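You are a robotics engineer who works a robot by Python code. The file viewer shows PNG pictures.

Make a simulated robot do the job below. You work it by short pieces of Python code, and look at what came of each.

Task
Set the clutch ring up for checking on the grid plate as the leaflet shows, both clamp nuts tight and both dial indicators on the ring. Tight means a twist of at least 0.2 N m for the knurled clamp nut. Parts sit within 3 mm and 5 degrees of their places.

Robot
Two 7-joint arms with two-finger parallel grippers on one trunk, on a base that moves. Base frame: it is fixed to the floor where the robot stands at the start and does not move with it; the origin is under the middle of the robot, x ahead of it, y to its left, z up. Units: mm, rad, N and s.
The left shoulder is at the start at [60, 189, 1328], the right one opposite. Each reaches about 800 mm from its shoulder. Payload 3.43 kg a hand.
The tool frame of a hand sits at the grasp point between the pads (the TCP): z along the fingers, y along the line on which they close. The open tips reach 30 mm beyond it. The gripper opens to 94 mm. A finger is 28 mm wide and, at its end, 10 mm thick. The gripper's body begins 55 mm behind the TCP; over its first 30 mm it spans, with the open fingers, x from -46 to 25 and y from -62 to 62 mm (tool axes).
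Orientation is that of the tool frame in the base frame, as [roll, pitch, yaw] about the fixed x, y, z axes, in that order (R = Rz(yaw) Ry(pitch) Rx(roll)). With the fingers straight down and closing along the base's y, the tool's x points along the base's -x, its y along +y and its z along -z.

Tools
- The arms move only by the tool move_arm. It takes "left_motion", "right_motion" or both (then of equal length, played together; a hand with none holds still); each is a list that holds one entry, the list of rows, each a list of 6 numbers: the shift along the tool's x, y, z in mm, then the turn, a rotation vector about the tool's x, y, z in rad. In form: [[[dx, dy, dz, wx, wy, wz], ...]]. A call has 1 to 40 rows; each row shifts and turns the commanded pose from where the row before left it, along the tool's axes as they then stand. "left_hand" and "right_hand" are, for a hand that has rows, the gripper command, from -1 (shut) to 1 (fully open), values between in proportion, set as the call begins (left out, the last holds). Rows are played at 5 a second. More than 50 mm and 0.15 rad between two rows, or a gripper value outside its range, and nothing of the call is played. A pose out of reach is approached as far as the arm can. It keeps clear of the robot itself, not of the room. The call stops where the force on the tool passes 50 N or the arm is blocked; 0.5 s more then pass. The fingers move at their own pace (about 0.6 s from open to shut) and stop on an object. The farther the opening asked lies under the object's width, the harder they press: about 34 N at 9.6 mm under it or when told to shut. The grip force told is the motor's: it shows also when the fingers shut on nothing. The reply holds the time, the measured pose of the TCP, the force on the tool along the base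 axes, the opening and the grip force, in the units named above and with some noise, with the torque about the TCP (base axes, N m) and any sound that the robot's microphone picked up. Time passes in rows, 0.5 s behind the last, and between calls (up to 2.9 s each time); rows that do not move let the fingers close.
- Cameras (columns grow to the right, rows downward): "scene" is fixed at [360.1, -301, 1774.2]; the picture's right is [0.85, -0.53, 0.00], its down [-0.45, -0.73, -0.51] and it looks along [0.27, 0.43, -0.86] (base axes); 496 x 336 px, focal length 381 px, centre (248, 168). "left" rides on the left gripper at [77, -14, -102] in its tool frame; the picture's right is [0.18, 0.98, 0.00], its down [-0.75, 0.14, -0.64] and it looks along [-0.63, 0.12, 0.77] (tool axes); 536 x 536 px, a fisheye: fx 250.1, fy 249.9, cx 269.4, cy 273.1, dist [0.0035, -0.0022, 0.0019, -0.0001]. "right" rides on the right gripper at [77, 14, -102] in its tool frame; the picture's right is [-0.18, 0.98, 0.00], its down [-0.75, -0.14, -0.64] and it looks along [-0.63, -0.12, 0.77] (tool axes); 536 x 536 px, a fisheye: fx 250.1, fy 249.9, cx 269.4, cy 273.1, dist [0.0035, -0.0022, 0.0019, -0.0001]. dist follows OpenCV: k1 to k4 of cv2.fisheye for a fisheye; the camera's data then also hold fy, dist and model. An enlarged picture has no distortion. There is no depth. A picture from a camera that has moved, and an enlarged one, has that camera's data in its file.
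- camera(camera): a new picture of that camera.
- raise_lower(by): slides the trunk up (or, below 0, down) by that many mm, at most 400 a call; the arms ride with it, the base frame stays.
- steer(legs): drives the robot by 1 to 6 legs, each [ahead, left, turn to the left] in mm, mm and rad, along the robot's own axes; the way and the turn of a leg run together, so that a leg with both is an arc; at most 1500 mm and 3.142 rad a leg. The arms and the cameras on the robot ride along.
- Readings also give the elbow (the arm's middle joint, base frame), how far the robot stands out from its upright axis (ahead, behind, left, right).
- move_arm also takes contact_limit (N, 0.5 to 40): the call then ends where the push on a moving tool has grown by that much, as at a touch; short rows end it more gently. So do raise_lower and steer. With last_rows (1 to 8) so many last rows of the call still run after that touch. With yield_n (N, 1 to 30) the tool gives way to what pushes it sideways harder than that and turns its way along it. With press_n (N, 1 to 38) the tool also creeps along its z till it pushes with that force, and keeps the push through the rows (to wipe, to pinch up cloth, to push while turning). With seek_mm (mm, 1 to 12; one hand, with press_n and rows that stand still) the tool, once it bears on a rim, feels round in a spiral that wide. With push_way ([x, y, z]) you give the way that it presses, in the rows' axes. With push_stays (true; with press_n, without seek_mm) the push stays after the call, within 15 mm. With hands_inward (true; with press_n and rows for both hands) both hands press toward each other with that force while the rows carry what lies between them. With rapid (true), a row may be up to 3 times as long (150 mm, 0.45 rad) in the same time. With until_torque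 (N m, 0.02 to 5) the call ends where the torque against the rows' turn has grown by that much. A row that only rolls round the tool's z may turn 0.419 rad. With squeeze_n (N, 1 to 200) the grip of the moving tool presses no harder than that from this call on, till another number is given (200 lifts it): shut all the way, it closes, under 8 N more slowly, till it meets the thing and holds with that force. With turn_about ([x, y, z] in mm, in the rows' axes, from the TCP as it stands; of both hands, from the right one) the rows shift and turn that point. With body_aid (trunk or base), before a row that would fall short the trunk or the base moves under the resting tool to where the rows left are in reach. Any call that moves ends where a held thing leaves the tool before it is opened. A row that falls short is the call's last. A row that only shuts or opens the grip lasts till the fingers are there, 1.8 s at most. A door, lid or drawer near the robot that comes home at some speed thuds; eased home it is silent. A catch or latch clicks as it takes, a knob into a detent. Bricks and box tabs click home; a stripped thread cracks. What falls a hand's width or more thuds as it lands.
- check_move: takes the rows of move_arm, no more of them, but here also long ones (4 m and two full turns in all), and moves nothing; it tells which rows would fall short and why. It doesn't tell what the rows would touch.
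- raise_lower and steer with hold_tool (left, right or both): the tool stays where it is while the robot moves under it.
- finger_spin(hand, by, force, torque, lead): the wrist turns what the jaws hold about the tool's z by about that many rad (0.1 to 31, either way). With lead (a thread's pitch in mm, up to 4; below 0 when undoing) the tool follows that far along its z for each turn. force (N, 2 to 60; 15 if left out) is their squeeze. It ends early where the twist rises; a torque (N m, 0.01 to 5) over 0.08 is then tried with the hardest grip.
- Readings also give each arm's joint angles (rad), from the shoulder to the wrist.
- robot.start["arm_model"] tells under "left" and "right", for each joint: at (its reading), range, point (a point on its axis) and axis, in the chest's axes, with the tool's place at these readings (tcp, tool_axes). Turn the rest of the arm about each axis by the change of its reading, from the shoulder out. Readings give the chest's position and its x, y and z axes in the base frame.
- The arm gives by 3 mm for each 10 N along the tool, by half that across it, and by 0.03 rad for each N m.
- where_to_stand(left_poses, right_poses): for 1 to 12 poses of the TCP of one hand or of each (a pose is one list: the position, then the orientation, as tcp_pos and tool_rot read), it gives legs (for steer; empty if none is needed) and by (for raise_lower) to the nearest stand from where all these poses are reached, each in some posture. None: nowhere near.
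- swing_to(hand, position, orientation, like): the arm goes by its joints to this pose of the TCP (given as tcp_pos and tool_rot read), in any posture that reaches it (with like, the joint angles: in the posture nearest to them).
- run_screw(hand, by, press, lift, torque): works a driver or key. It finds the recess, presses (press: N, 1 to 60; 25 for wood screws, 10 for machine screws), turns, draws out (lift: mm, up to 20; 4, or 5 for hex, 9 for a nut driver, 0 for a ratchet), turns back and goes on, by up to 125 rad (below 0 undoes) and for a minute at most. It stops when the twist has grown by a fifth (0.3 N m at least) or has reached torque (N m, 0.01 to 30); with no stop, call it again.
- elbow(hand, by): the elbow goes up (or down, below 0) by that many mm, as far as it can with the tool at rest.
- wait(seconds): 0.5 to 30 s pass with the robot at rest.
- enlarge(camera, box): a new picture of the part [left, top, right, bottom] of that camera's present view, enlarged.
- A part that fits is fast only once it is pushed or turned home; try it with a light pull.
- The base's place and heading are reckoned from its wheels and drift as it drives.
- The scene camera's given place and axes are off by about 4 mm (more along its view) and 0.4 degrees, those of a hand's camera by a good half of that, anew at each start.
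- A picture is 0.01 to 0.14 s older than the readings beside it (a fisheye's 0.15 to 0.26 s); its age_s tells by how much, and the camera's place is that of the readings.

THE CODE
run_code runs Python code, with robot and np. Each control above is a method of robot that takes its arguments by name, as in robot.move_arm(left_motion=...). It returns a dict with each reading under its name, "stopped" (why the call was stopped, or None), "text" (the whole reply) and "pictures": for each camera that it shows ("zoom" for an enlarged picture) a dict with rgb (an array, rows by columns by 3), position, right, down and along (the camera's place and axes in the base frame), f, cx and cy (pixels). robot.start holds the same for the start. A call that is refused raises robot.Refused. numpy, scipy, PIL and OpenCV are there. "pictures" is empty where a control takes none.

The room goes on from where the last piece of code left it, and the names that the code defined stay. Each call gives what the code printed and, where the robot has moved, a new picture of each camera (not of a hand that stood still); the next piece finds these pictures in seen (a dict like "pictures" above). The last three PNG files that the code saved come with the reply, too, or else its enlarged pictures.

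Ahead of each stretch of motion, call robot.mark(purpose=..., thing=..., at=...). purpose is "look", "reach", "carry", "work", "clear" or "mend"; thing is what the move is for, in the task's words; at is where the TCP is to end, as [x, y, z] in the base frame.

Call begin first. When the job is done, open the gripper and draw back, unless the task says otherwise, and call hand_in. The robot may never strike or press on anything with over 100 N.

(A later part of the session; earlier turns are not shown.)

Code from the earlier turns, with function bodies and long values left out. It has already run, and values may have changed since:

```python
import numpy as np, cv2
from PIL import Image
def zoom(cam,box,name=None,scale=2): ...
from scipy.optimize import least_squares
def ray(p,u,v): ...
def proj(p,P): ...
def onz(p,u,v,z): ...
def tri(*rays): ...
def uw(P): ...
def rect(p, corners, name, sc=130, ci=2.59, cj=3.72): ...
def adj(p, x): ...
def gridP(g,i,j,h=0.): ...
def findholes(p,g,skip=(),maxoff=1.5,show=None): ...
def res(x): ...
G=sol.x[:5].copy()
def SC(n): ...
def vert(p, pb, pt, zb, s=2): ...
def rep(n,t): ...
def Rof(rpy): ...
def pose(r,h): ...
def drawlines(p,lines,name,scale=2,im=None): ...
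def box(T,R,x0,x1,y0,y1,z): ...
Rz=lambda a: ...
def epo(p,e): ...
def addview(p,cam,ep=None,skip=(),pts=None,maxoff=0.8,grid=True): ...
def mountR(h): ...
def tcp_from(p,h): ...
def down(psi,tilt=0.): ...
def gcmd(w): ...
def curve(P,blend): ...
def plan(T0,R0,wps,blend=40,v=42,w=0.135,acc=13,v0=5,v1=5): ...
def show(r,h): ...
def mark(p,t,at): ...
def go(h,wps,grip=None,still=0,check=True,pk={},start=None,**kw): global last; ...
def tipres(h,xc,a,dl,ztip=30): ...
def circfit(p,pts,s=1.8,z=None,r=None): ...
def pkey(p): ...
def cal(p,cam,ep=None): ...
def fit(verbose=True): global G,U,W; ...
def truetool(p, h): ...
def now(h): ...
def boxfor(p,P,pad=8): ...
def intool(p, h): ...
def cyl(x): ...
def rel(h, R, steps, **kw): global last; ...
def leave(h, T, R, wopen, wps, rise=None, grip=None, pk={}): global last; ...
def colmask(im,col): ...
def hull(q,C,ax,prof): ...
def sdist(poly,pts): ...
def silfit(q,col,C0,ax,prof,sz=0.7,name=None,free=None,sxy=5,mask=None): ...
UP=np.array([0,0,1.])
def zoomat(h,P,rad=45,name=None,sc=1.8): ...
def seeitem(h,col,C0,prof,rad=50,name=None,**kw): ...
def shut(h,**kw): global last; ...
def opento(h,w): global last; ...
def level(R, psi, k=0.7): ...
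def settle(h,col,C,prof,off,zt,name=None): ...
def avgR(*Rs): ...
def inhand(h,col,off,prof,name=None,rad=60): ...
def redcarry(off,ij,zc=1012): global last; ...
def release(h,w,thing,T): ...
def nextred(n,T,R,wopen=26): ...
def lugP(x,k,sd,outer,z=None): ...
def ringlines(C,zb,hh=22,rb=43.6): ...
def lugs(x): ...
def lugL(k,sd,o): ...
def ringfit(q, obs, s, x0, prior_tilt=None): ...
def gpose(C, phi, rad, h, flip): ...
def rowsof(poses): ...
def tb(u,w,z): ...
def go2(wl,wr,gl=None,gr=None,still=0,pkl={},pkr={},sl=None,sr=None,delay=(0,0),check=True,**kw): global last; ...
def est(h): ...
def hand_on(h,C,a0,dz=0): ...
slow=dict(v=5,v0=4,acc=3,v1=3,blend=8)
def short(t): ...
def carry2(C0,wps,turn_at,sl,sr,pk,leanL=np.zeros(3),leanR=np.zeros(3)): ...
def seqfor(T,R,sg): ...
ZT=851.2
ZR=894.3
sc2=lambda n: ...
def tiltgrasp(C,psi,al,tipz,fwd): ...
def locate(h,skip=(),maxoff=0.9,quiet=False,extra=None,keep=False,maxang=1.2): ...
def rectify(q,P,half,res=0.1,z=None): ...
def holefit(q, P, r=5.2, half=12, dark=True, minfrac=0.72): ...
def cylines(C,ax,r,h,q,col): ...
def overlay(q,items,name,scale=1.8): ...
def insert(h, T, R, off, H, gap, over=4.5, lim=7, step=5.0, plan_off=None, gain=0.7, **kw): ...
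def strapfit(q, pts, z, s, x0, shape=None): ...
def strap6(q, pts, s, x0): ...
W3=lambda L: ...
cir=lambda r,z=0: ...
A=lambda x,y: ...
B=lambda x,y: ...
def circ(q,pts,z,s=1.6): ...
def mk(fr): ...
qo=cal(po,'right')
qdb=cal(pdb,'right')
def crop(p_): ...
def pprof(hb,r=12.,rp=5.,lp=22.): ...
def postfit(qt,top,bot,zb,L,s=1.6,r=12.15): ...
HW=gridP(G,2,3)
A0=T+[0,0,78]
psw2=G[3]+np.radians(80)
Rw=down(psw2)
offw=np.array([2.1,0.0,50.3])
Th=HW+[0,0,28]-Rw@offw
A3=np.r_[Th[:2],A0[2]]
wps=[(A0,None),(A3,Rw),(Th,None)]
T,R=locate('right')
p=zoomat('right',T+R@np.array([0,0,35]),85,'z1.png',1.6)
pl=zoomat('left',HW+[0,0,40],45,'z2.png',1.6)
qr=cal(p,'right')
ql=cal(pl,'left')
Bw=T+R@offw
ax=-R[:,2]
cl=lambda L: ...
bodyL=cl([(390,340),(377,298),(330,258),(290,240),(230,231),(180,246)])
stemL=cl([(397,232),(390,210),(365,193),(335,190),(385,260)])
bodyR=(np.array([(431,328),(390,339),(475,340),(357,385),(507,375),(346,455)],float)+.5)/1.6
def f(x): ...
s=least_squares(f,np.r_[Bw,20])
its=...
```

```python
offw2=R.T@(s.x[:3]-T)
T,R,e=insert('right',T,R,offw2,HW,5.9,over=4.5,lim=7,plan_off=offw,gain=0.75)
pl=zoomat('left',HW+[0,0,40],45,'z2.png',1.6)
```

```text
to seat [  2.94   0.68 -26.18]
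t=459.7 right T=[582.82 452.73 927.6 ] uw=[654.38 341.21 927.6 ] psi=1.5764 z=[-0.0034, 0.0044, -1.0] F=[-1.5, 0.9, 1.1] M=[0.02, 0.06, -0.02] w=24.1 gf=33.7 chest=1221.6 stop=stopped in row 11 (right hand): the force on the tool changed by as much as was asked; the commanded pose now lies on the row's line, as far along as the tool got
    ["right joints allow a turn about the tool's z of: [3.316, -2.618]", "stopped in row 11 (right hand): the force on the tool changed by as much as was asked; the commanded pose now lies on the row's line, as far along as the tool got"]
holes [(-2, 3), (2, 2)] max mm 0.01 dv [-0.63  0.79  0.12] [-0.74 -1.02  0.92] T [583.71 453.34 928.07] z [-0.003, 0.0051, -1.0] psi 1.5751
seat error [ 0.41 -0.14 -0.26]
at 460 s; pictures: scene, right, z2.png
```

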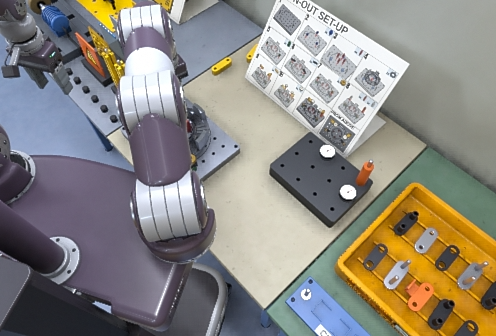

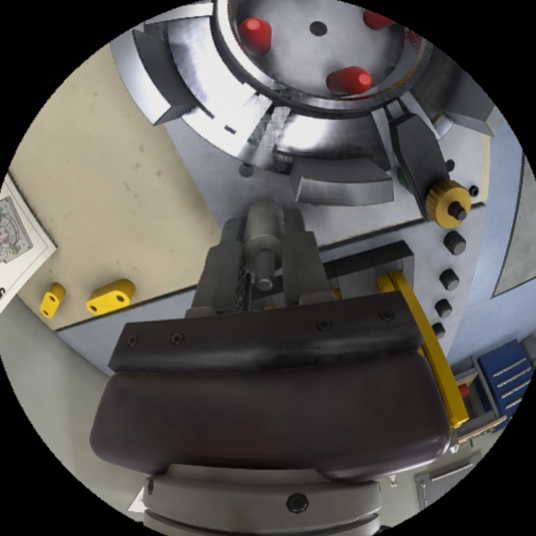

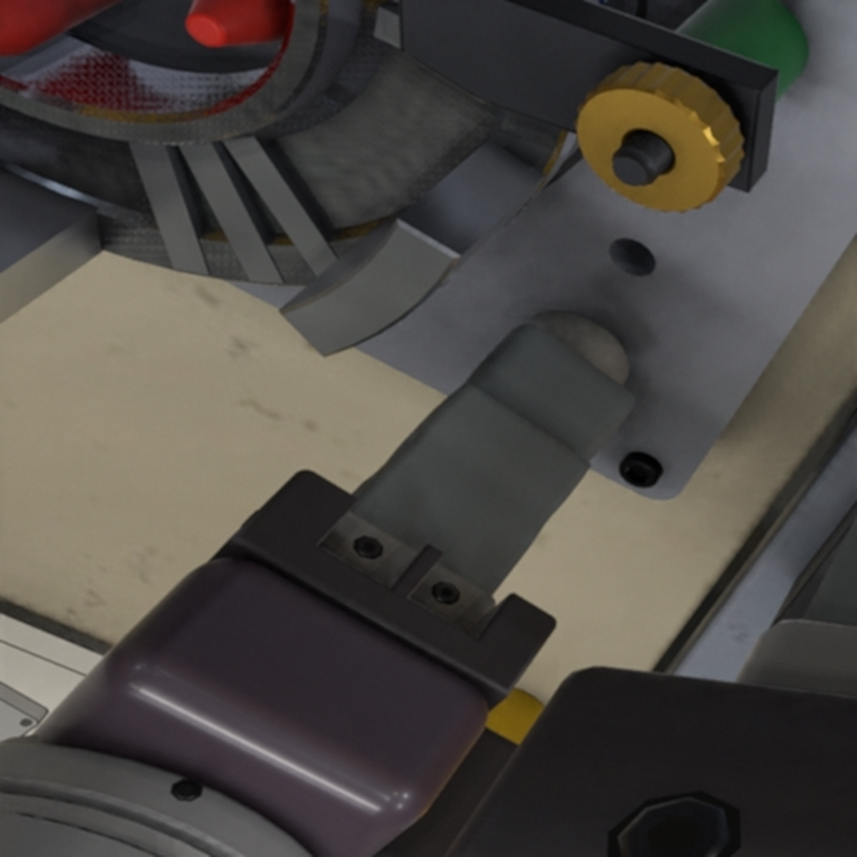

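```python
py1=zoom('right',[30,255,150,345],'z2.png',1.8); qy1=cal(py1,'right')
T,R=release('right',38,'white post',T)
Ob=np.array([857.7,-60.4,ZR]); Tg=np.r_[Ob[:2],979.]
A0=T+[0,0,85]; A3=Tg+[0,0,72]
wps=[(A0,None),(A3,down(psw2)),(Tg+[0,0,30],None)]
mark('reach','orange post',Tg)
T,R=go('right',wps,still=3,start=(T,R),pk=dict(blend=[28,22]))
p=zoomat('right',Ob+[0,0,62],80,'z1.png',1.6)
```

```text
t=460.0 right T=[584.12 452.82 927.55] uw=[655.68 341.07 927.55] psi=1.5755 z=[-0.0031, 0.0025, -1.0] F=[-0.4, -0.3, 0.3] M=[0.01, -0.02, -0.02] w=38.3 gf=0.0 chest=1221.6 stop=None
    ["right joints allow a turn about the tool's z of: [3.316, -2.618]"]
holes [(-2, 3), (2, 2)] max mm 0.01 dv [0.44 0.59 0.09] [-0.56  0.36  0.64] T [583.74 453.46 927.91] z [-0.0037, 0.0031, -1.0] psi 1.5752
t=465.1 right T=[ 860.06  -60.75 1011.4 ] uw=[ 835.33 -213.56 1011.4 ] psi=1.5748 z=[0.0085, 0.001, -1.0] F=[0.4, 0.0, -0.2] M=[-0.01, -0.02, -0.05] w=38.3 gf=0.0 chest=1220.5 stop=None
    ["right joints allow a turn about the tool's z of: [4.538, -1.222]"]
at 465 s; pictures: scene, right, z2.png, z1.png
```

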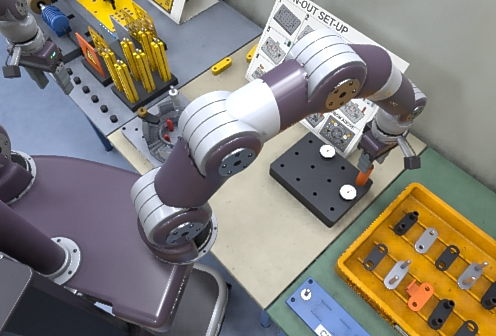

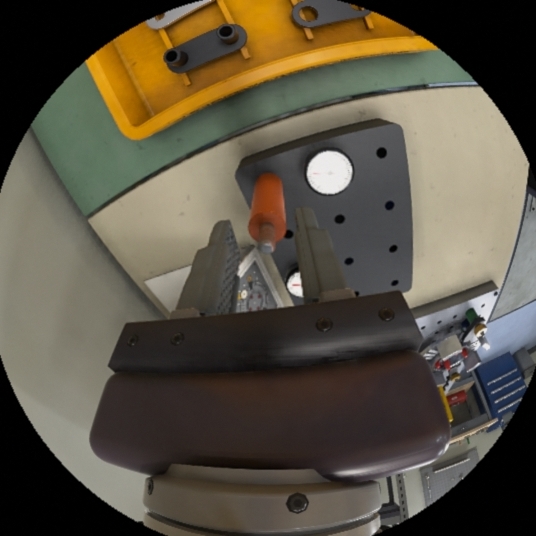

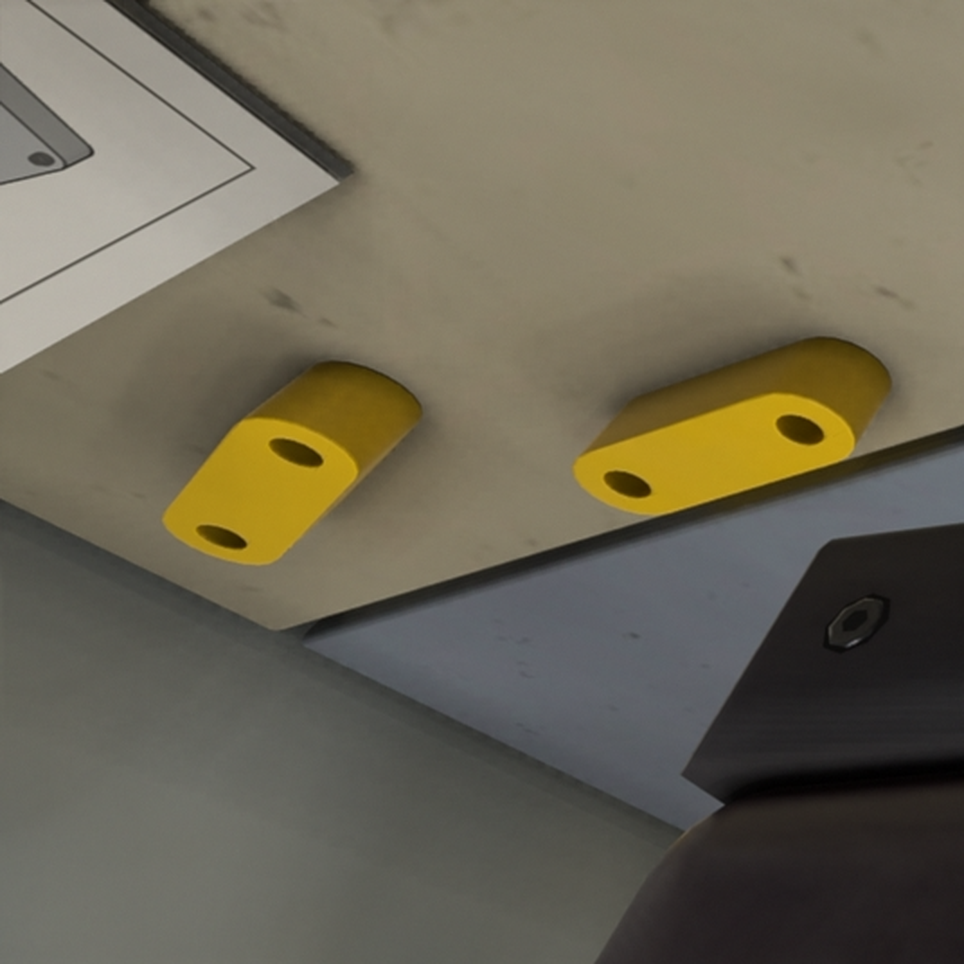

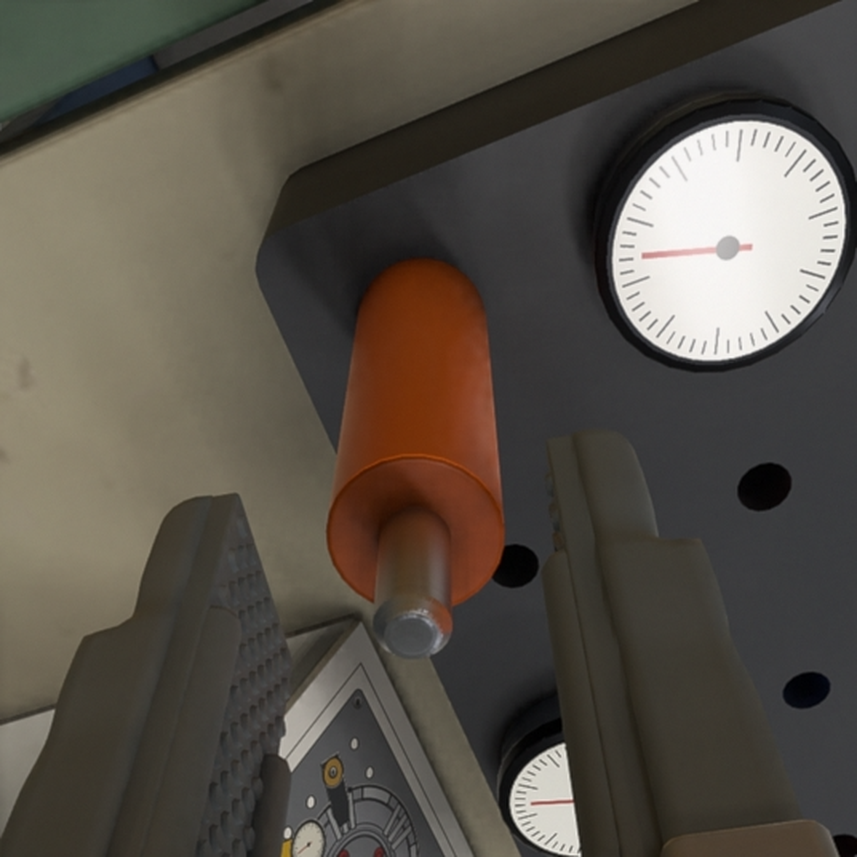

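```python
q=cal(p,'right'); T,R=truetool(p,'right')
sh=[(327,530),(504,540),(415,455),(355,473),(475,482),(355,591),(480,588)]
for z in (972,974,976): print(z,circ(q,sh,z))
for z in (996,998,1000): print(z,onz(q,409.5/1.6,635.5/1.6,z))
for z in (892.5,894.3): 
    Pb=onz(q,424.5/1.6,259.5/1.6,z); v=Pb[:2]-q['position'][:2]; print(z,Pb[:2]+12.15*v/np.linalg.norm(v))
print(tri(ray(q,409.5/1.6,635.5/1.6),ray(qo,822/1.6,548/1.6)))
print('DB',tri(ray(q,728.5/1.6,247.5/1.6),ray(qdb,529.5/1.6,745/1.6)))
for z in (869,871,873):
    H=[onz(qy1,(u+.5)/1.8,(v+.5)/1.8,z) for u,v in ((800,429),(627,484),(297,452),(221,537))]
    print(z,[uw(h)[:2] for h in H],np.linalg.norm(H[0]-H[1]),np.linalg.norm(H[2]-H[3]))
print('leaflet corner',uw(onz(qy1,343/1.8,181/1.8,ZT)),uw(onz(qy1,354/1.8,172/1.8,ZT)))
ps_=zoom('scene',[195,35,270,90],'z2.png',2.2); qs=cal(ps_,'scene')
```

```text
972 (array([860.32, -58.68,  12.57]), np.float64(0.45185176588833187))
974 (array([860.07, -59.8 ,  12.39]), np.float64(0.44560065908301283))
976 (array([859.83, -60.92,  12.22]), np.float64(0.4393495523285118))
996 [860.61 -58.61 996.  ]
998 [860.31 -59.96 998.  ]
1000 [ 860.01  -61.3  1000.  ]
892.5 [859.85 -60.07]
894.3 [859.73 -60.61]
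(array([860.09, -60.95, 999.47]), [np.float64(0.003793730531061722), np.float64(0.0037937305311968902)])
DB (array([805.23, -70.64, 913.4 ]), [np.float64(0.45112845254431144), np.float64(0.4511284525443583)])
869 [array([837.87, 372.48]), array([893.33, 372.69]), array([957.35, 335.64]), array([1011.17,  350.61])] 55.45343963340222 55.86663792254894
871 [array([835.28, 371.18]), array([890.06, 371.4 ]), array([953.3, 334.8]), array([1006.47,  349.58])] 54.77762942088151 55.185792068858795
873 [array([832.69, 369.89]), array([886.79, 370.1 ]), array([949.25, 333.95]), array([1001.76,  348.56])] 54.10181920836087 54.504946215168836
leaflet corner [893.15 289.54 851.2 ] [888.65 288.85 851.2 ]
at 465 s; pictures: z2.png
```

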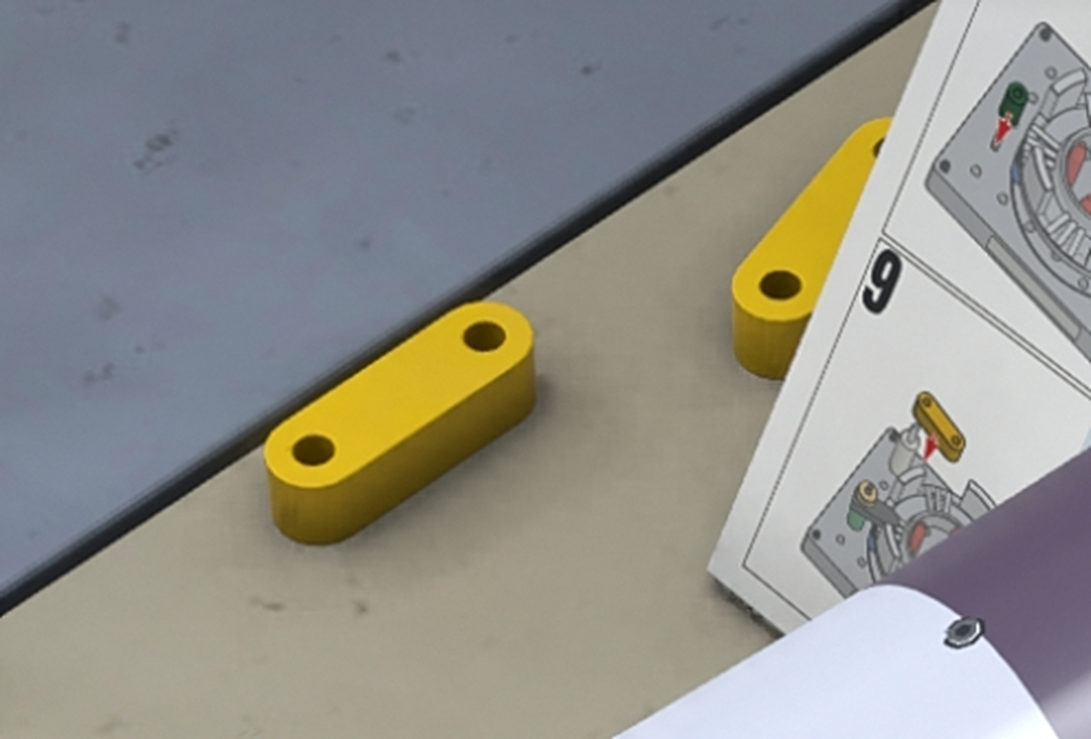

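```python
for a,b in (((800,429),(313,450)),((627,484),(483,336)),((297,452),(780,285))):
    X,e=tri(ray(qy1,(a[0]+.5)/1.8,(a[1]+.5)/1.8),ray(qs,(b[0]+.5)/2.2,(b[1]+.5)/2.2)); print(uw(X),e[0])
Ob=np.array([860.0,-60.3,ZR-1]); d=np.r_[Ob[:2],979.]-T; d[:2]*=0.8
mark('reach','orange post',T+d)
T,R=go('right',[(T+[d[0],d[1],-10],level(R,psw2)),(T+d,None)],still=1,start=(T,R),pk=dict(slow,v=7),contact_limit=5)
T,R=shut('right')
p=zoomat('right',Ob+[0,0,62],95,'z1.png',1.6)
```

```text
[836.86 372.04 869.87] 0.10542885044468425
[891.5  372.06 870.22] 0.13310838962288138
[956.44 335.52 869.52] 0.09233902531270272
t=466.9 right T=[858.74 -61.04 980.71] uw=[ 833.98 -213.61  980.71] psi=1.5753 z=[0.0028, -0.0068, -1.0] F=[-0.4, 0.0, -0.1] M=[0.02, 0.0, 0.01] w=38.3 gf=0.0 chest=1220.5 stop=None
    ["right joints allow a turn about the tool's z of: [4.538, -1.222]"]
t=467.5 right T=[859.71 -59.06 979.8 ] uw=[ 835.3  -211.84  979.8 ] psi=1.5830 z=[-0.0004, -0.0052, -1.0] F=[0.3, -0.3, 0.1] M=[-0.01, 0.04, 0.01] w=24.6 gf=34.0 chest=1220.5 stop=None
    ["right joints allow a turn about the tool's z of: [4.538, -1.222]"]
at 468 s; pictures: scene, right, z1.png
```

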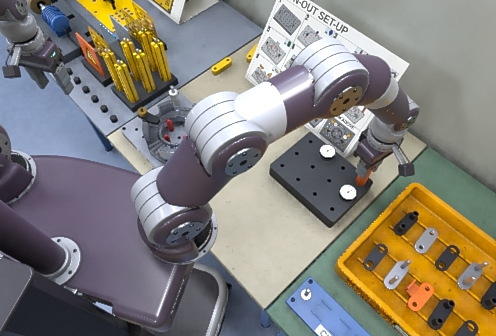

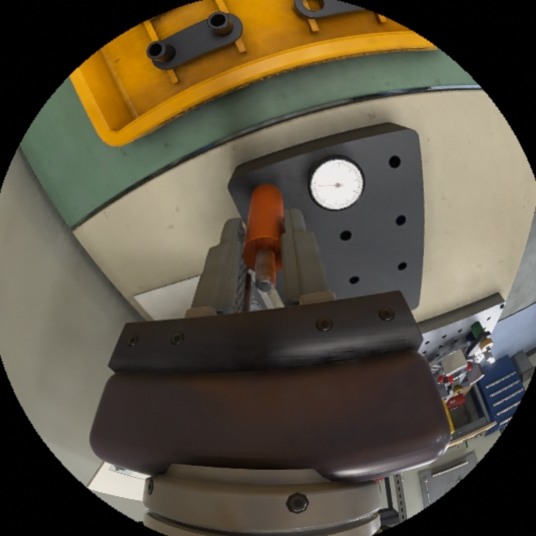

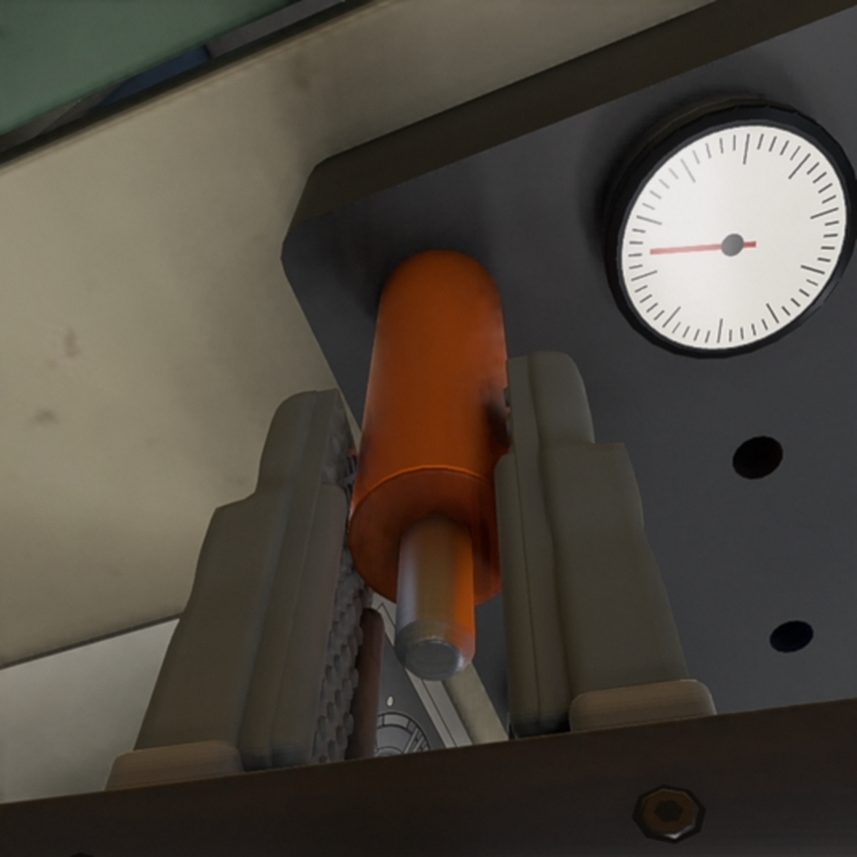

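```python
qt=intool(p,'right')
for zb in (85.5,86.5,87.5): Pt,Pb=postfit(qt,(432,658),(444,250),zb,105)
offo=np.array([0.6,0.,86.8]); offo[:2]=postfit(qt,(432,658),(444,250),86.8,105)[1][:2]*[1,0.5]
HO=gridP(G,2,-3); T,R=est('right'); Th=HO+[0,0,28]-Rw@offo
A0=T+[0,0,66]; A3=np.r_[Th[:2],A0[2]-8]
mark('carry','orange post',HO-Rw@offo)
T,R=go('right',[(A0,None),(A3,Rw),(Th,None)],still=3,start=(T,R),pk=dict(blend=[34,30],v0=3,acc=10))
T,R=locate('right'); print('base rel hole',T+R@offo-HO)
p=zoomat('right',T+R@np.array([0,0,60]),95,'z1.png',1.6)
Tl,Rl=locate('left'); pl=zoomat('left',HO+[0,0,40],45,'z2.png',1.6)
```

```text
top [  0.82  -0.09 -19.5 ] base [ 0.43  0.43 85.5 ]
top [ -0.09  -0.29 -18.5 ] base [ 0.08  0.35 86.5 ]
top [ -1.    -0.49 -17.5 ] base [-0.27  0.28 87.5 ]
top [ -0.36  -0.35 -18.2 ] base [-0.02  0.33 86.8 ]
t=471.8 right T=[621.3  240.13 990.09] uw=[654.22 125.16 990.09] psi=1.5701 z=[0.0005, 0.0062, -1.0] F=[-0.5, -0.7, -3.1] M=[-0.01, -0.03, -0.01] w=24.6 gf=34.0 chest=1221.8 stop=None
    ["right joints allow a turn about the tool's z of: [3.665, -2.269]"]
holes [(-2, -3), (0, -3), (1, -3)] max mm 0.03 dv [ 1.03  0.49 -0.95] [0.12 1.73 1.38] T [620.01 240.11 991.12] z [-0.0017, 0.0065, -1.0] psi 1.5702
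base rel hole [-2.06  0.49 28.16]
holes [(-2, -3), (-2, -2), (-2, 2), (-2, 3), (1, 3)] max mm 0.03 dv [ 1.1  -0.56 -0.57] [-0.18  1.01  1.31] T [ 314.14  494.82 1095.56] z [-0.0029, 0.0035, -1.0] psi 0.7212
at 472 s; pictures: scene, right, z1.png, z2.png
```

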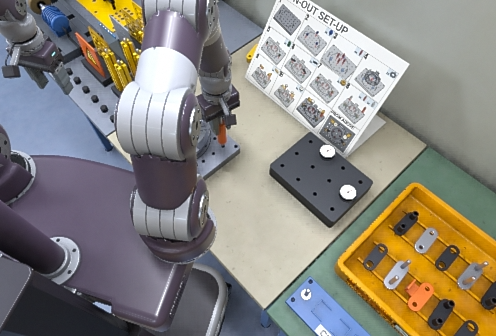

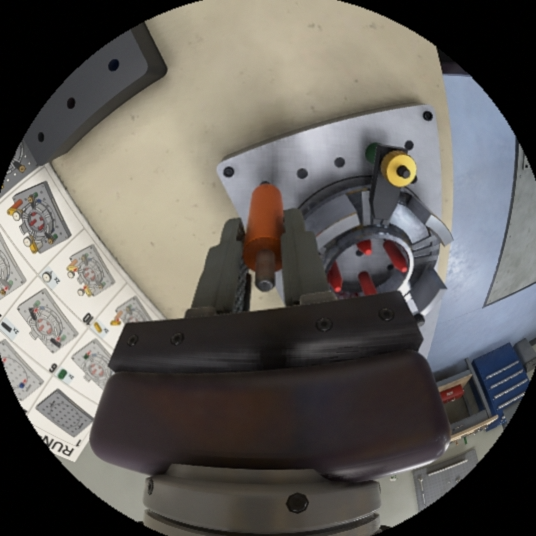

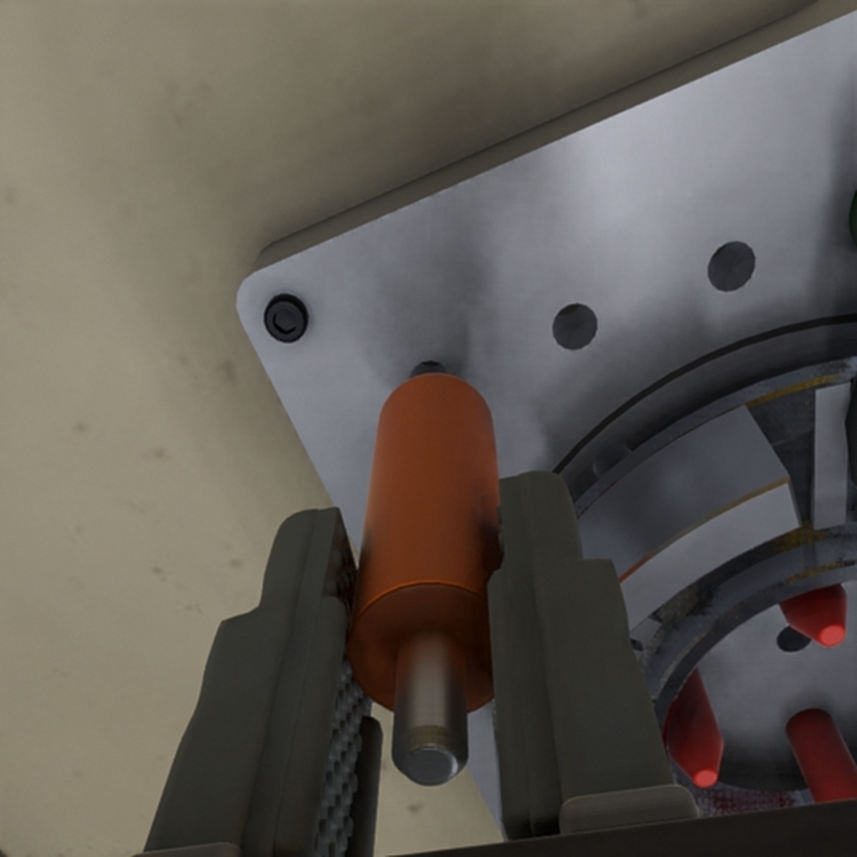

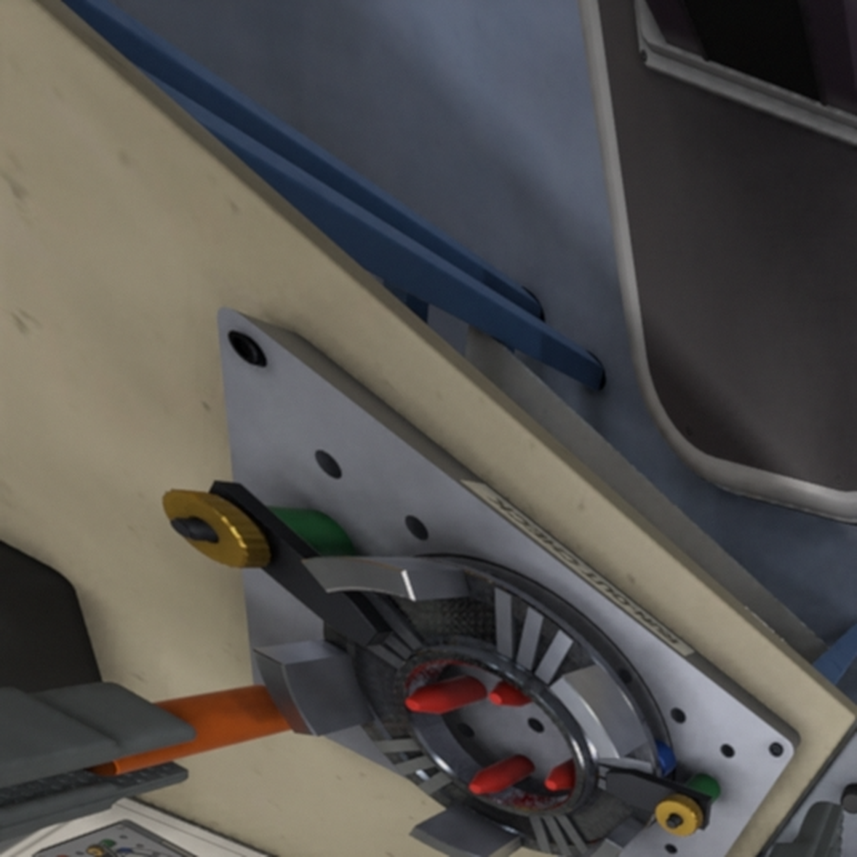

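```python
qr=cal(p,'right'); ql=cal(pl,'left'); Bo=T+R@offo; ax=-R[:,2]
postfit(intool(p,'right'),(430,764),(436,373),86.8,105)
c=proj(cal(robot.camera(camera='scene')['pictures']['scene'],'scene'),HO+[0,0,30]); ps_=zoom('scene',[int(c[0]-42),int(c[1]-28),int(c[0]+42),int(c[1]+28)]); qs=cal(ps_,'scene')
its=[(Bo,ax,[(12.15,0),(12.15,80.5)],(255,255,0)),(Bo,ax,[(3.8,-20),(5,-18.5),(5,0)],(255,0,0)),(HO,UP,[(5.2,0),(5.2,0.01)],(0,255,255)),(gridP(G,1,-3),UP,[(5.2,0),(5.2,0.01)],(0,255,255))]
overlay(qr,its,'z1.png',3.2); Image.open('z1.png').crop((600,600,1200,1100)).save('z1.png'); overlay(qs,its,'z2.png',2.4); overlay(ql,its,'z3.png',3.2); Image.open('z3.png').crop((100,1200,800,1650)).save('z3.png')
```

```text
top [ -0.43  -0.08 -18.2 ] base [ 0.41 -0.41 86.8 ]
at 472 s; pictures: z1.png, z2.png, z3.png
```

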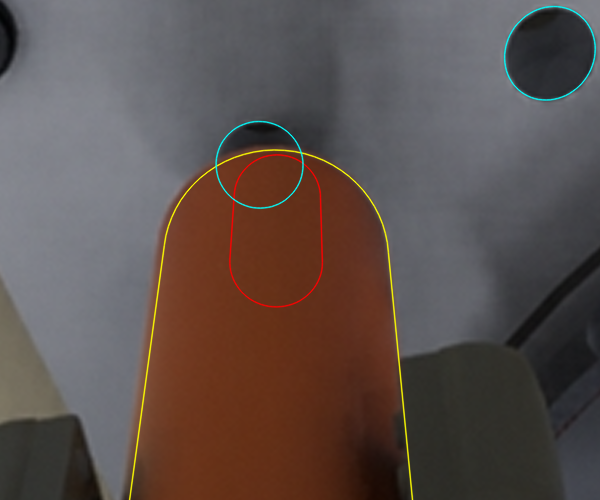

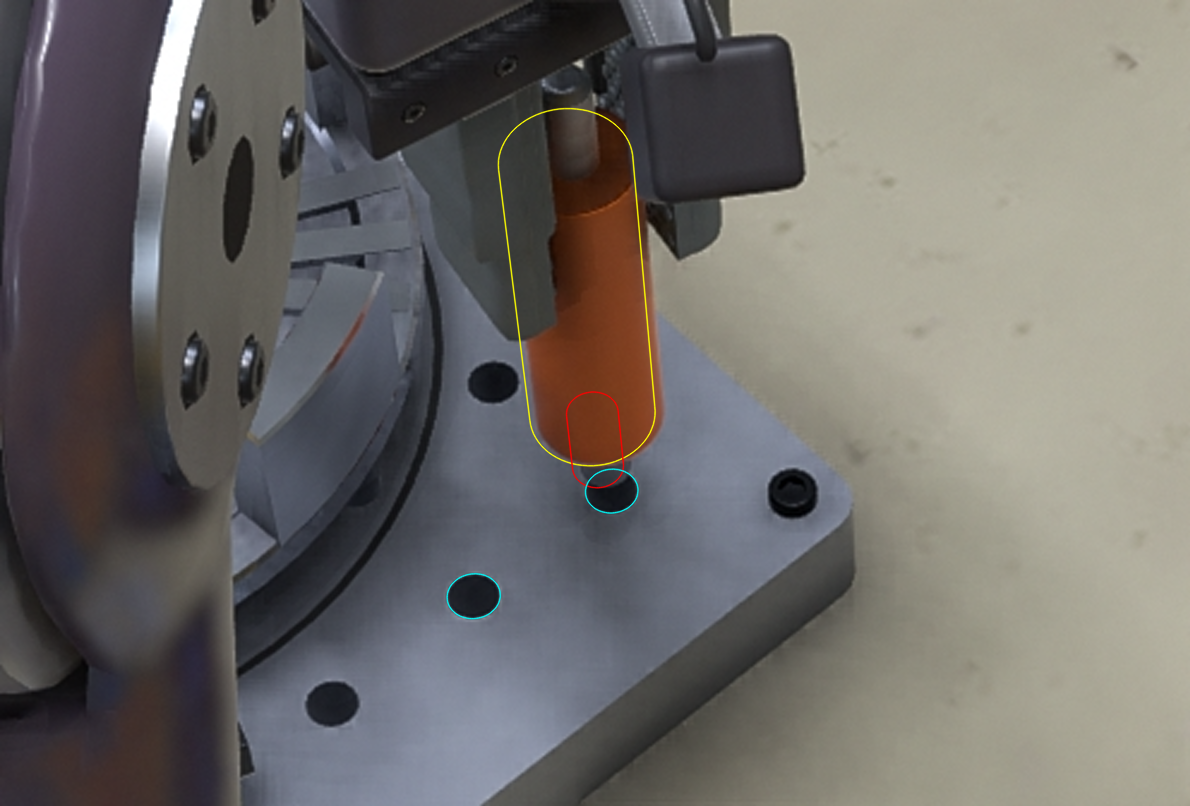

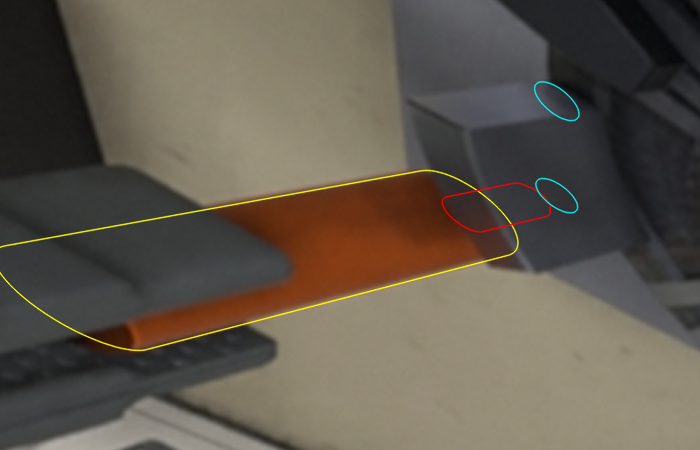

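```python
bS=(np.array([(663,410),(655,300),(536,410),(528,345),(598,463),(650,445),(550,445)],float)+.5)/2.4
sS=(np.array([(580,465),(630,463)],float)+.5)/2.4
bR=(np.array([(272,145),(160,240),(127,490),(386,240),(215,161),(330,160)],float)+600.5)/3.2
bL=(np.array([(300,190),(400,172),(300,305),(450,267)],float)+[100.5,1200.5])/3.2
def f(x):
    b=[(12.15,0),(12.15,80.5)]; s_=[(3.8,-20),(5,-18.5),(5,0)]
    return np.r_[sdist(hull(qs,x,ax,b),bS)*.7,sdist(hull(qs,x,ax,s_),sS)*.7,sdist(hull(qr,x,ax,b),bR),sdist(hull(ql,x,ax,b),bL)*.7,(x[2]-Bo[2])/1.0]
s=least_squares(f,Bo); print(s.x-HO,np.round(s.fun,1),R.T@(s.x-T))
offo2=R.T@(s.x-T); gap=s.x[2]-HO[2]-20.2
T,R,e=insert('right',T,R,offo2,HO,gap,over=4.5,lim=7,plan_off=offo2,gain=0.85)
ps_=zoom('scene',[int(c[0]-42),int(c[1]-28),int(c[0]+42),int(c[1]+28)],'z2.png',2)
```

```text
[-1.65 -0.48 29.08] [ 1.2  1.7 -1.1 -1.1 -0.6  1.2 -1.  -1.2  0.9 -0.2 -0.7 -1.6  1.1 -0.9  0.4 -0.2 -0.1 -0.2  0.   0.9] [ 0.94 -0.24 85.87]
to seat [  1.65   0.48 -29.08]
t=473.6 right T=[624.23 241.17 982.59] uw=[657.3  125.66 982.59] psi=1.5694 z=[-0.0007, 0.0077, -1.0] F=[0.5, 0.8, -3.3] M=[-0.01, 0.03, -0.01] w=24.6 gf=33.5 chest=1221.7 stop=stopped in row 7 (right hand): the force on the tool changed by as much as was asked; the commanded pose now lies on the row's line, as far along as the tool got
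    ["right joints allow a turn about the tool's z of: [3.665, -2.269]", "stopped in row 7 (right hand): the force on the tool changed by as much as was asked; the commanded pose now lies on the row's line, as far along as the tool got"]
holes [(-2, -3), (0, -3), (1, -3)] max mm 0.02 dv [ 0.28 -0.3  -0.17] [ 0.42  0.4  -0.14] T [623.83 240.85 982.49] z [-0.001, 0.0073, -1.0] psi 1.5697
seat error [ 2.23  0.33 20.46]
at 474 s; pictures: scene, right, z2.png
```

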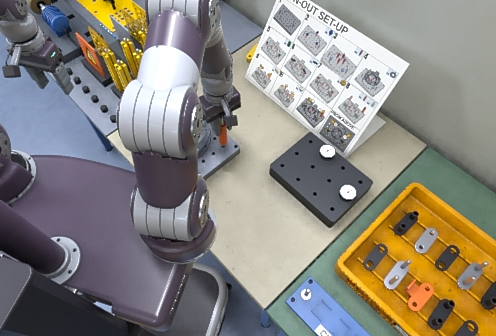

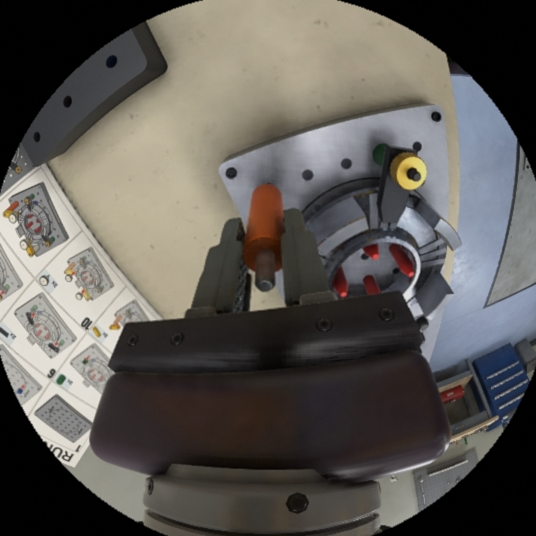

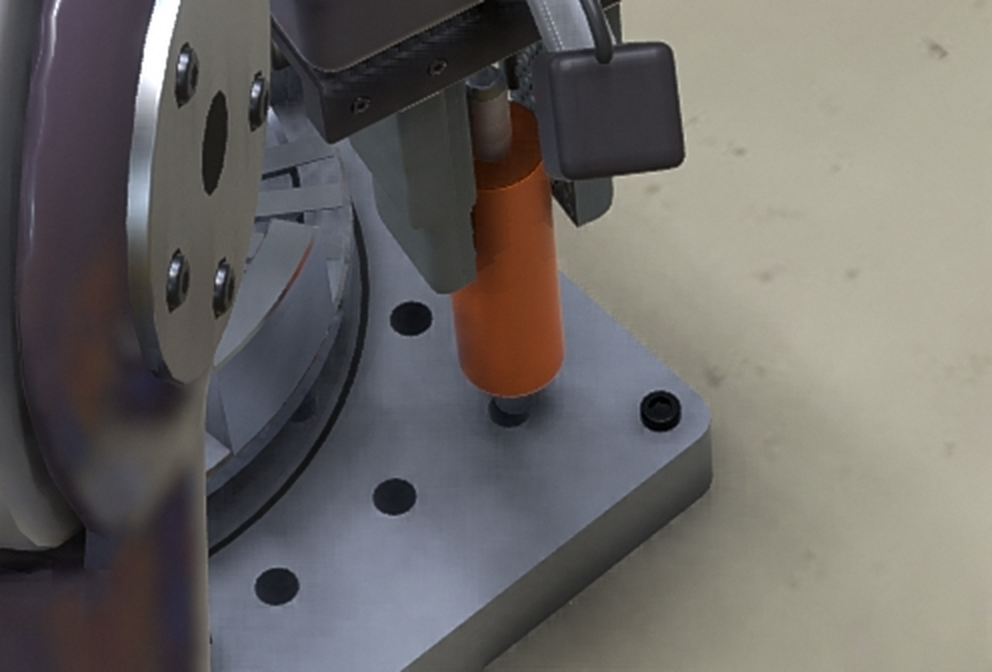

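```python
mark('mend','orange post',HO-Rw@offo2)
d=np.r_[-e[:2],0]*0.95
rel('right',R,[d/2,d/2]+[[0,0,0]]*3,press_n=3)
T,R=locate('right'); e=T+R@offo2-HO; print(e)
```

```text
t=474.9 right T=[621.22 240.53 980.9 ] uw=[654.22 125.57 980.9 ] psi=1.5684 z=[-0.0006, 0.0065, -1.0] F=[-1.0, 0.4, -2.8] M=[0.03, -0.02, 0.03] w=24.6 gf=34.1 chest=1221.8 stop=None
    ["right joints allow a turn about the tool's z of: [3.665, -2.269]"]
holes [(-2, -3), (0, -3), (1, -3)] max mm 0.01 dv [-0.4  -0.44 -0.43] [ 0.82 -0.15 -0.49] T [621.51 239.77 980.88] z [-0.0004, 0.0056, -1.0] psi 1.5686
[-0.03 -0.9  18.84]
at 475 s; pictures: scene, 1392_zoom.png, 1393_zoom.png, 1394_zoom.png
```

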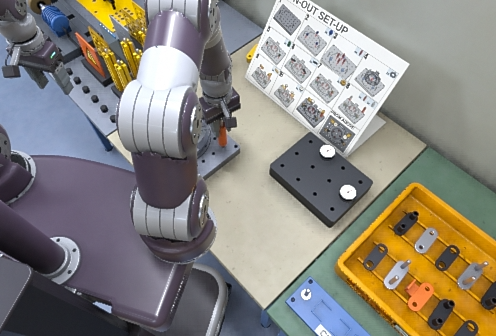

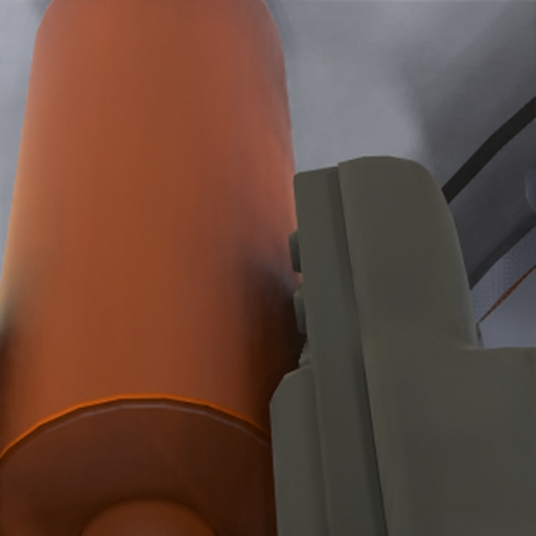

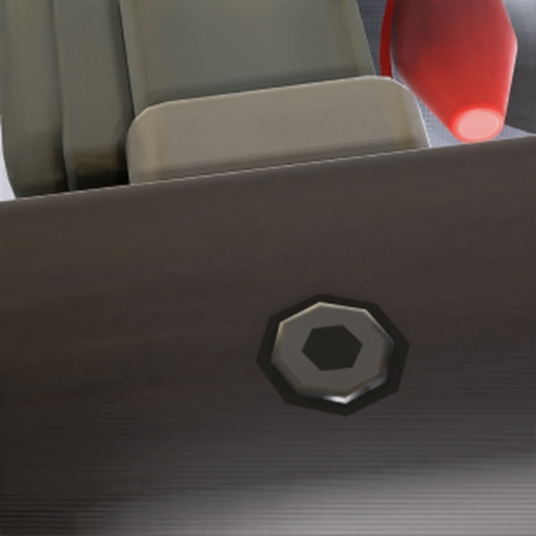

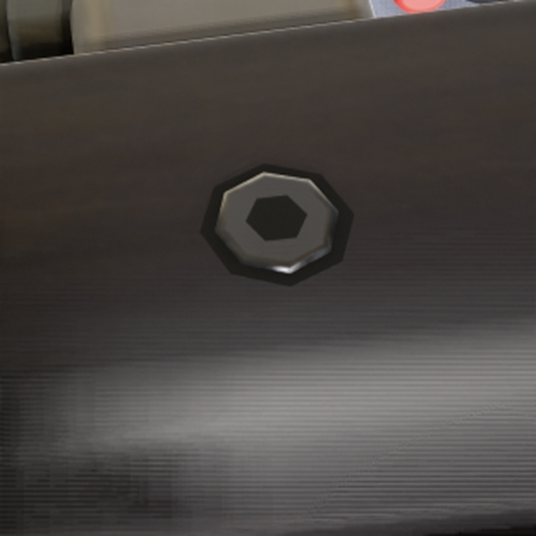

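```python
mark('carry','orange post',HO-Rw@offo2)
rel('right',R,[[0,0.3,-2],[0,0,-3],[0,0,-4.5],[0,0,-4.5],[0,0,-4],[0,0,-3],[0,0,-2],[0,0,-1.5]],contact_limit=7)
T,R=locate('right'); e=T+R@offo2-HO; print(e)
ps_=zoom('scene',[int(c[0]-42),int(c[1]-28),int(c[0]+42),int(c[1]+28)],'z2.png',2)
```

```text
t=476.9 right T=[621.09 240.62 961.85] uw=[654.11 125.68 961.85] psi=1.5698 z=[0.0011, 0.0081, -1.0] F=[0.7, -0.1, -3.3] M=[-0.01, -0.06, 0.01] w=24.6 gf=34.3 chest=1221.7 stop=stopped in row 8 (right hand): the force on the tool changed by as much as was asked; the commanded pose now lies on the row's line, as far along as the tool got
    ["right joints allow a turn about the tool's z of: [3.665, -2.269]", "stopped in row 8 (right hand): the force on the tool changed by as much as was asked; the commanded pose now lies on the row's line, as far along as the tool got"]
holes [(-2, -3), (0, -3), (1, -3)] max mm 0.02 dv [-0.36 -0.11 -0.27] [ 0.34 -0.35  0.16] T [621.44 240.26 961.95] z [0.0012, 0.0078, -1.0] psi 1.5694
[ 0.03 -0.23 -0.08]
at 477 s; pictures: scene, right, z2.png
```

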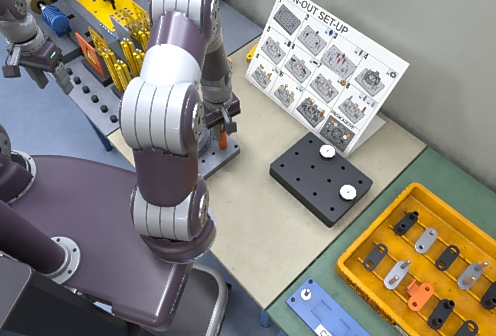

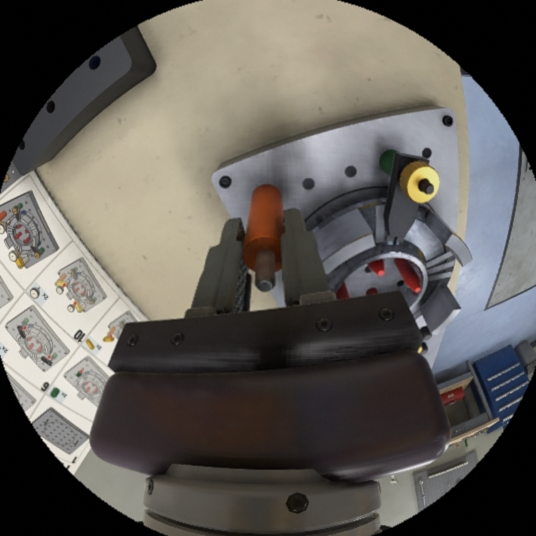

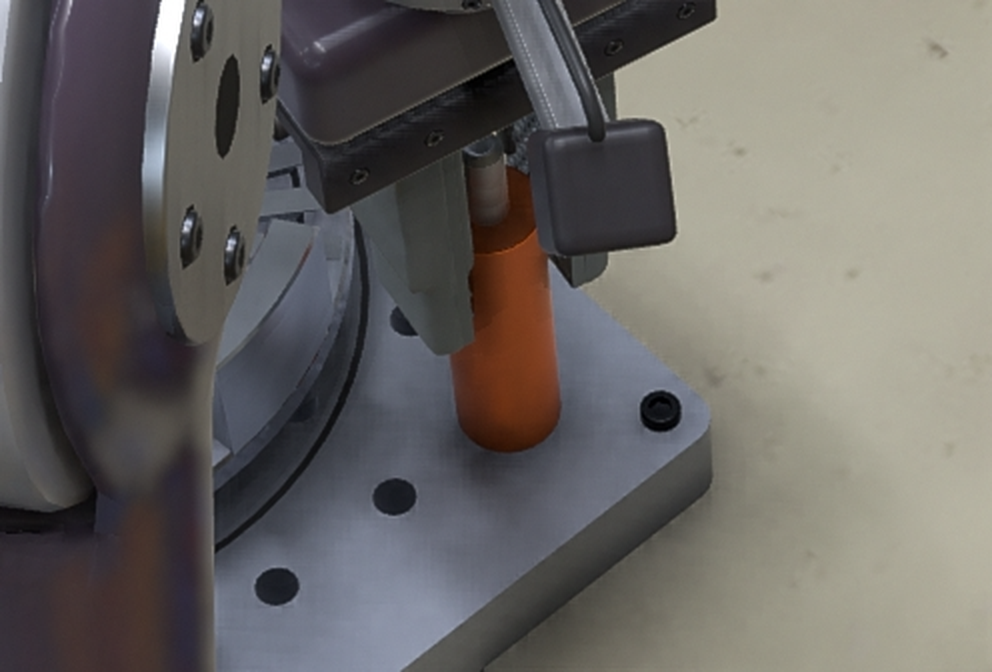

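```python
import types
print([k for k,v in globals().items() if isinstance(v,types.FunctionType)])
am=robot.start['arm_model']; print({k:(v if k!='joints' else '...') for k,v in am['left'].items()} if isinstance(am['left'],dict) else am['left'])
print(am['left']); print(robot.start['stands out'], robot.start['chest position'])
```

```text
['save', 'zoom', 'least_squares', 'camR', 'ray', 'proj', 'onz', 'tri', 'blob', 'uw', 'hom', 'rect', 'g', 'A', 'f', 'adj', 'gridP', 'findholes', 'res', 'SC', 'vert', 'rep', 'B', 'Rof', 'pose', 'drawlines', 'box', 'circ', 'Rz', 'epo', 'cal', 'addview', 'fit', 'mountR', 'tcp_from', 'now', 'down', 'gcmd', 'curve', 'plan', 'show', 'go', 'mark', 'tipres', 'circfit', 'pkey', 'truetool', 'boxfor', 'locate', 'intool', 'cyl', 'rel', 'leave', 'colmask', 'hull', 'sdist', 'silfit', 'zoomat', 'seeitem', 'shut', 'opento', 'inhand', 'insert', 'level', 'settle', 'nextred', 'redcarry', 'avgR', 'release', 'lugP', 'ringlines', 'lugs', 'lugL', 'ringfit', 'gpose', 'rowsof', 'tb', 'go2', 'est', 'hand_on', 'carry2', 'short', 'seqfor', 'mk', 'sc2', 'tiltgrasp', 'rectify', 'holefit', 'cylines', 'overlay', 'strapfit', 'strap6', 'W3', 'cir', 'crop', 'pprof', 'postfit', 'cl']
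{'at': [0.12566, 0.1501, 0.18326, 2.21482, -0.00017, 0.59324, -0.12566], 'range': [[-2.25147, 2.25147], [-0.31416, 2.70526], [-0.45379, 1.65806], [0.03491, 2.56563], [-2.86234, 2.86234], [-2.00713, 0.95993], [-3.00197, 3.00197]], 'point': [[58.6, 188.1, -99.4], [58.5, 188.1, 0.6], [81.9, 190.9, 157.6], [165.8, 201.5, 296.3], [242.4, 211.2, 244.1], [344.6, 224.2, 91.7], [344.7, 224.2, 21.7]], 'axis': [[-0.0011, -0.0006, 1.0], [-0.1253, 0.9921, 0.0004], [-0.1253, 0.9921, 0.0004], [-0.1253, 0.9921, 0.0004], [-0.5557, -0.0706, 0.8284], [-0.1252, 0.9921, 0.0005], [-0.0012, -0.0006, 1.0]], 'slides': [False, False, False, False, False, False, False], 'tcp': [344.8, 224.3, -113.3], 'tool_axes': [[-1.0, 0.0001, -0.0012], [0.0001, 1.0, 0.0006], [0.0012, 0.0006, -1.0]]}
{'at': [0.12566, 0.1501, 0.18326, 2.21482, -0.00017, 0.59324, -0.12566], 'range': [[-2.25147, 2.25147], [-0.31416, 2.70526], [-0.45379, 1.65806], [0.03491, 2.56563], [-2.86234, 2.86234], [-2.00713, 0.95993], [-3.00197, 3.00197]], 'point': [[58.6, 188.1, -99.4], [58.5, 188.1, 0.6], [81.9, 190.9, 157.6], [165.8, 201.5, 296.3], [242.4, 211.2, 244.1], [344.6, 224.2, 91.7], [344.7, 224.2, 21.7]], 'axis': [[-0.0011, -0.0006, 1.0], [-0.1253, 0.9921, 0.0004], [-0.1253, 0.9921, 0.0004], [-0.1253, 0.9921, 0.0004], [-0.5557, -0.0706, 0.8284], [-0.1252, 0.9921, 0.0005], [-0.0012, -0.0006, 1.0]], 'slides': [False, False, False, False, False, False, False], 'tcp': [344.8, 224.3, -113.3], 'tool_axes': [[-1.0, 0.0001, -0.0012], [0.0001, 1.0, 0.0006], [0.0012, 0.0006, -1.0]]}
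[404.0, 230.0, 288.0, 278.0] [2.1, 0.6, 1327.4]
at 477 s; pictures: none, as the robot has not moved
```

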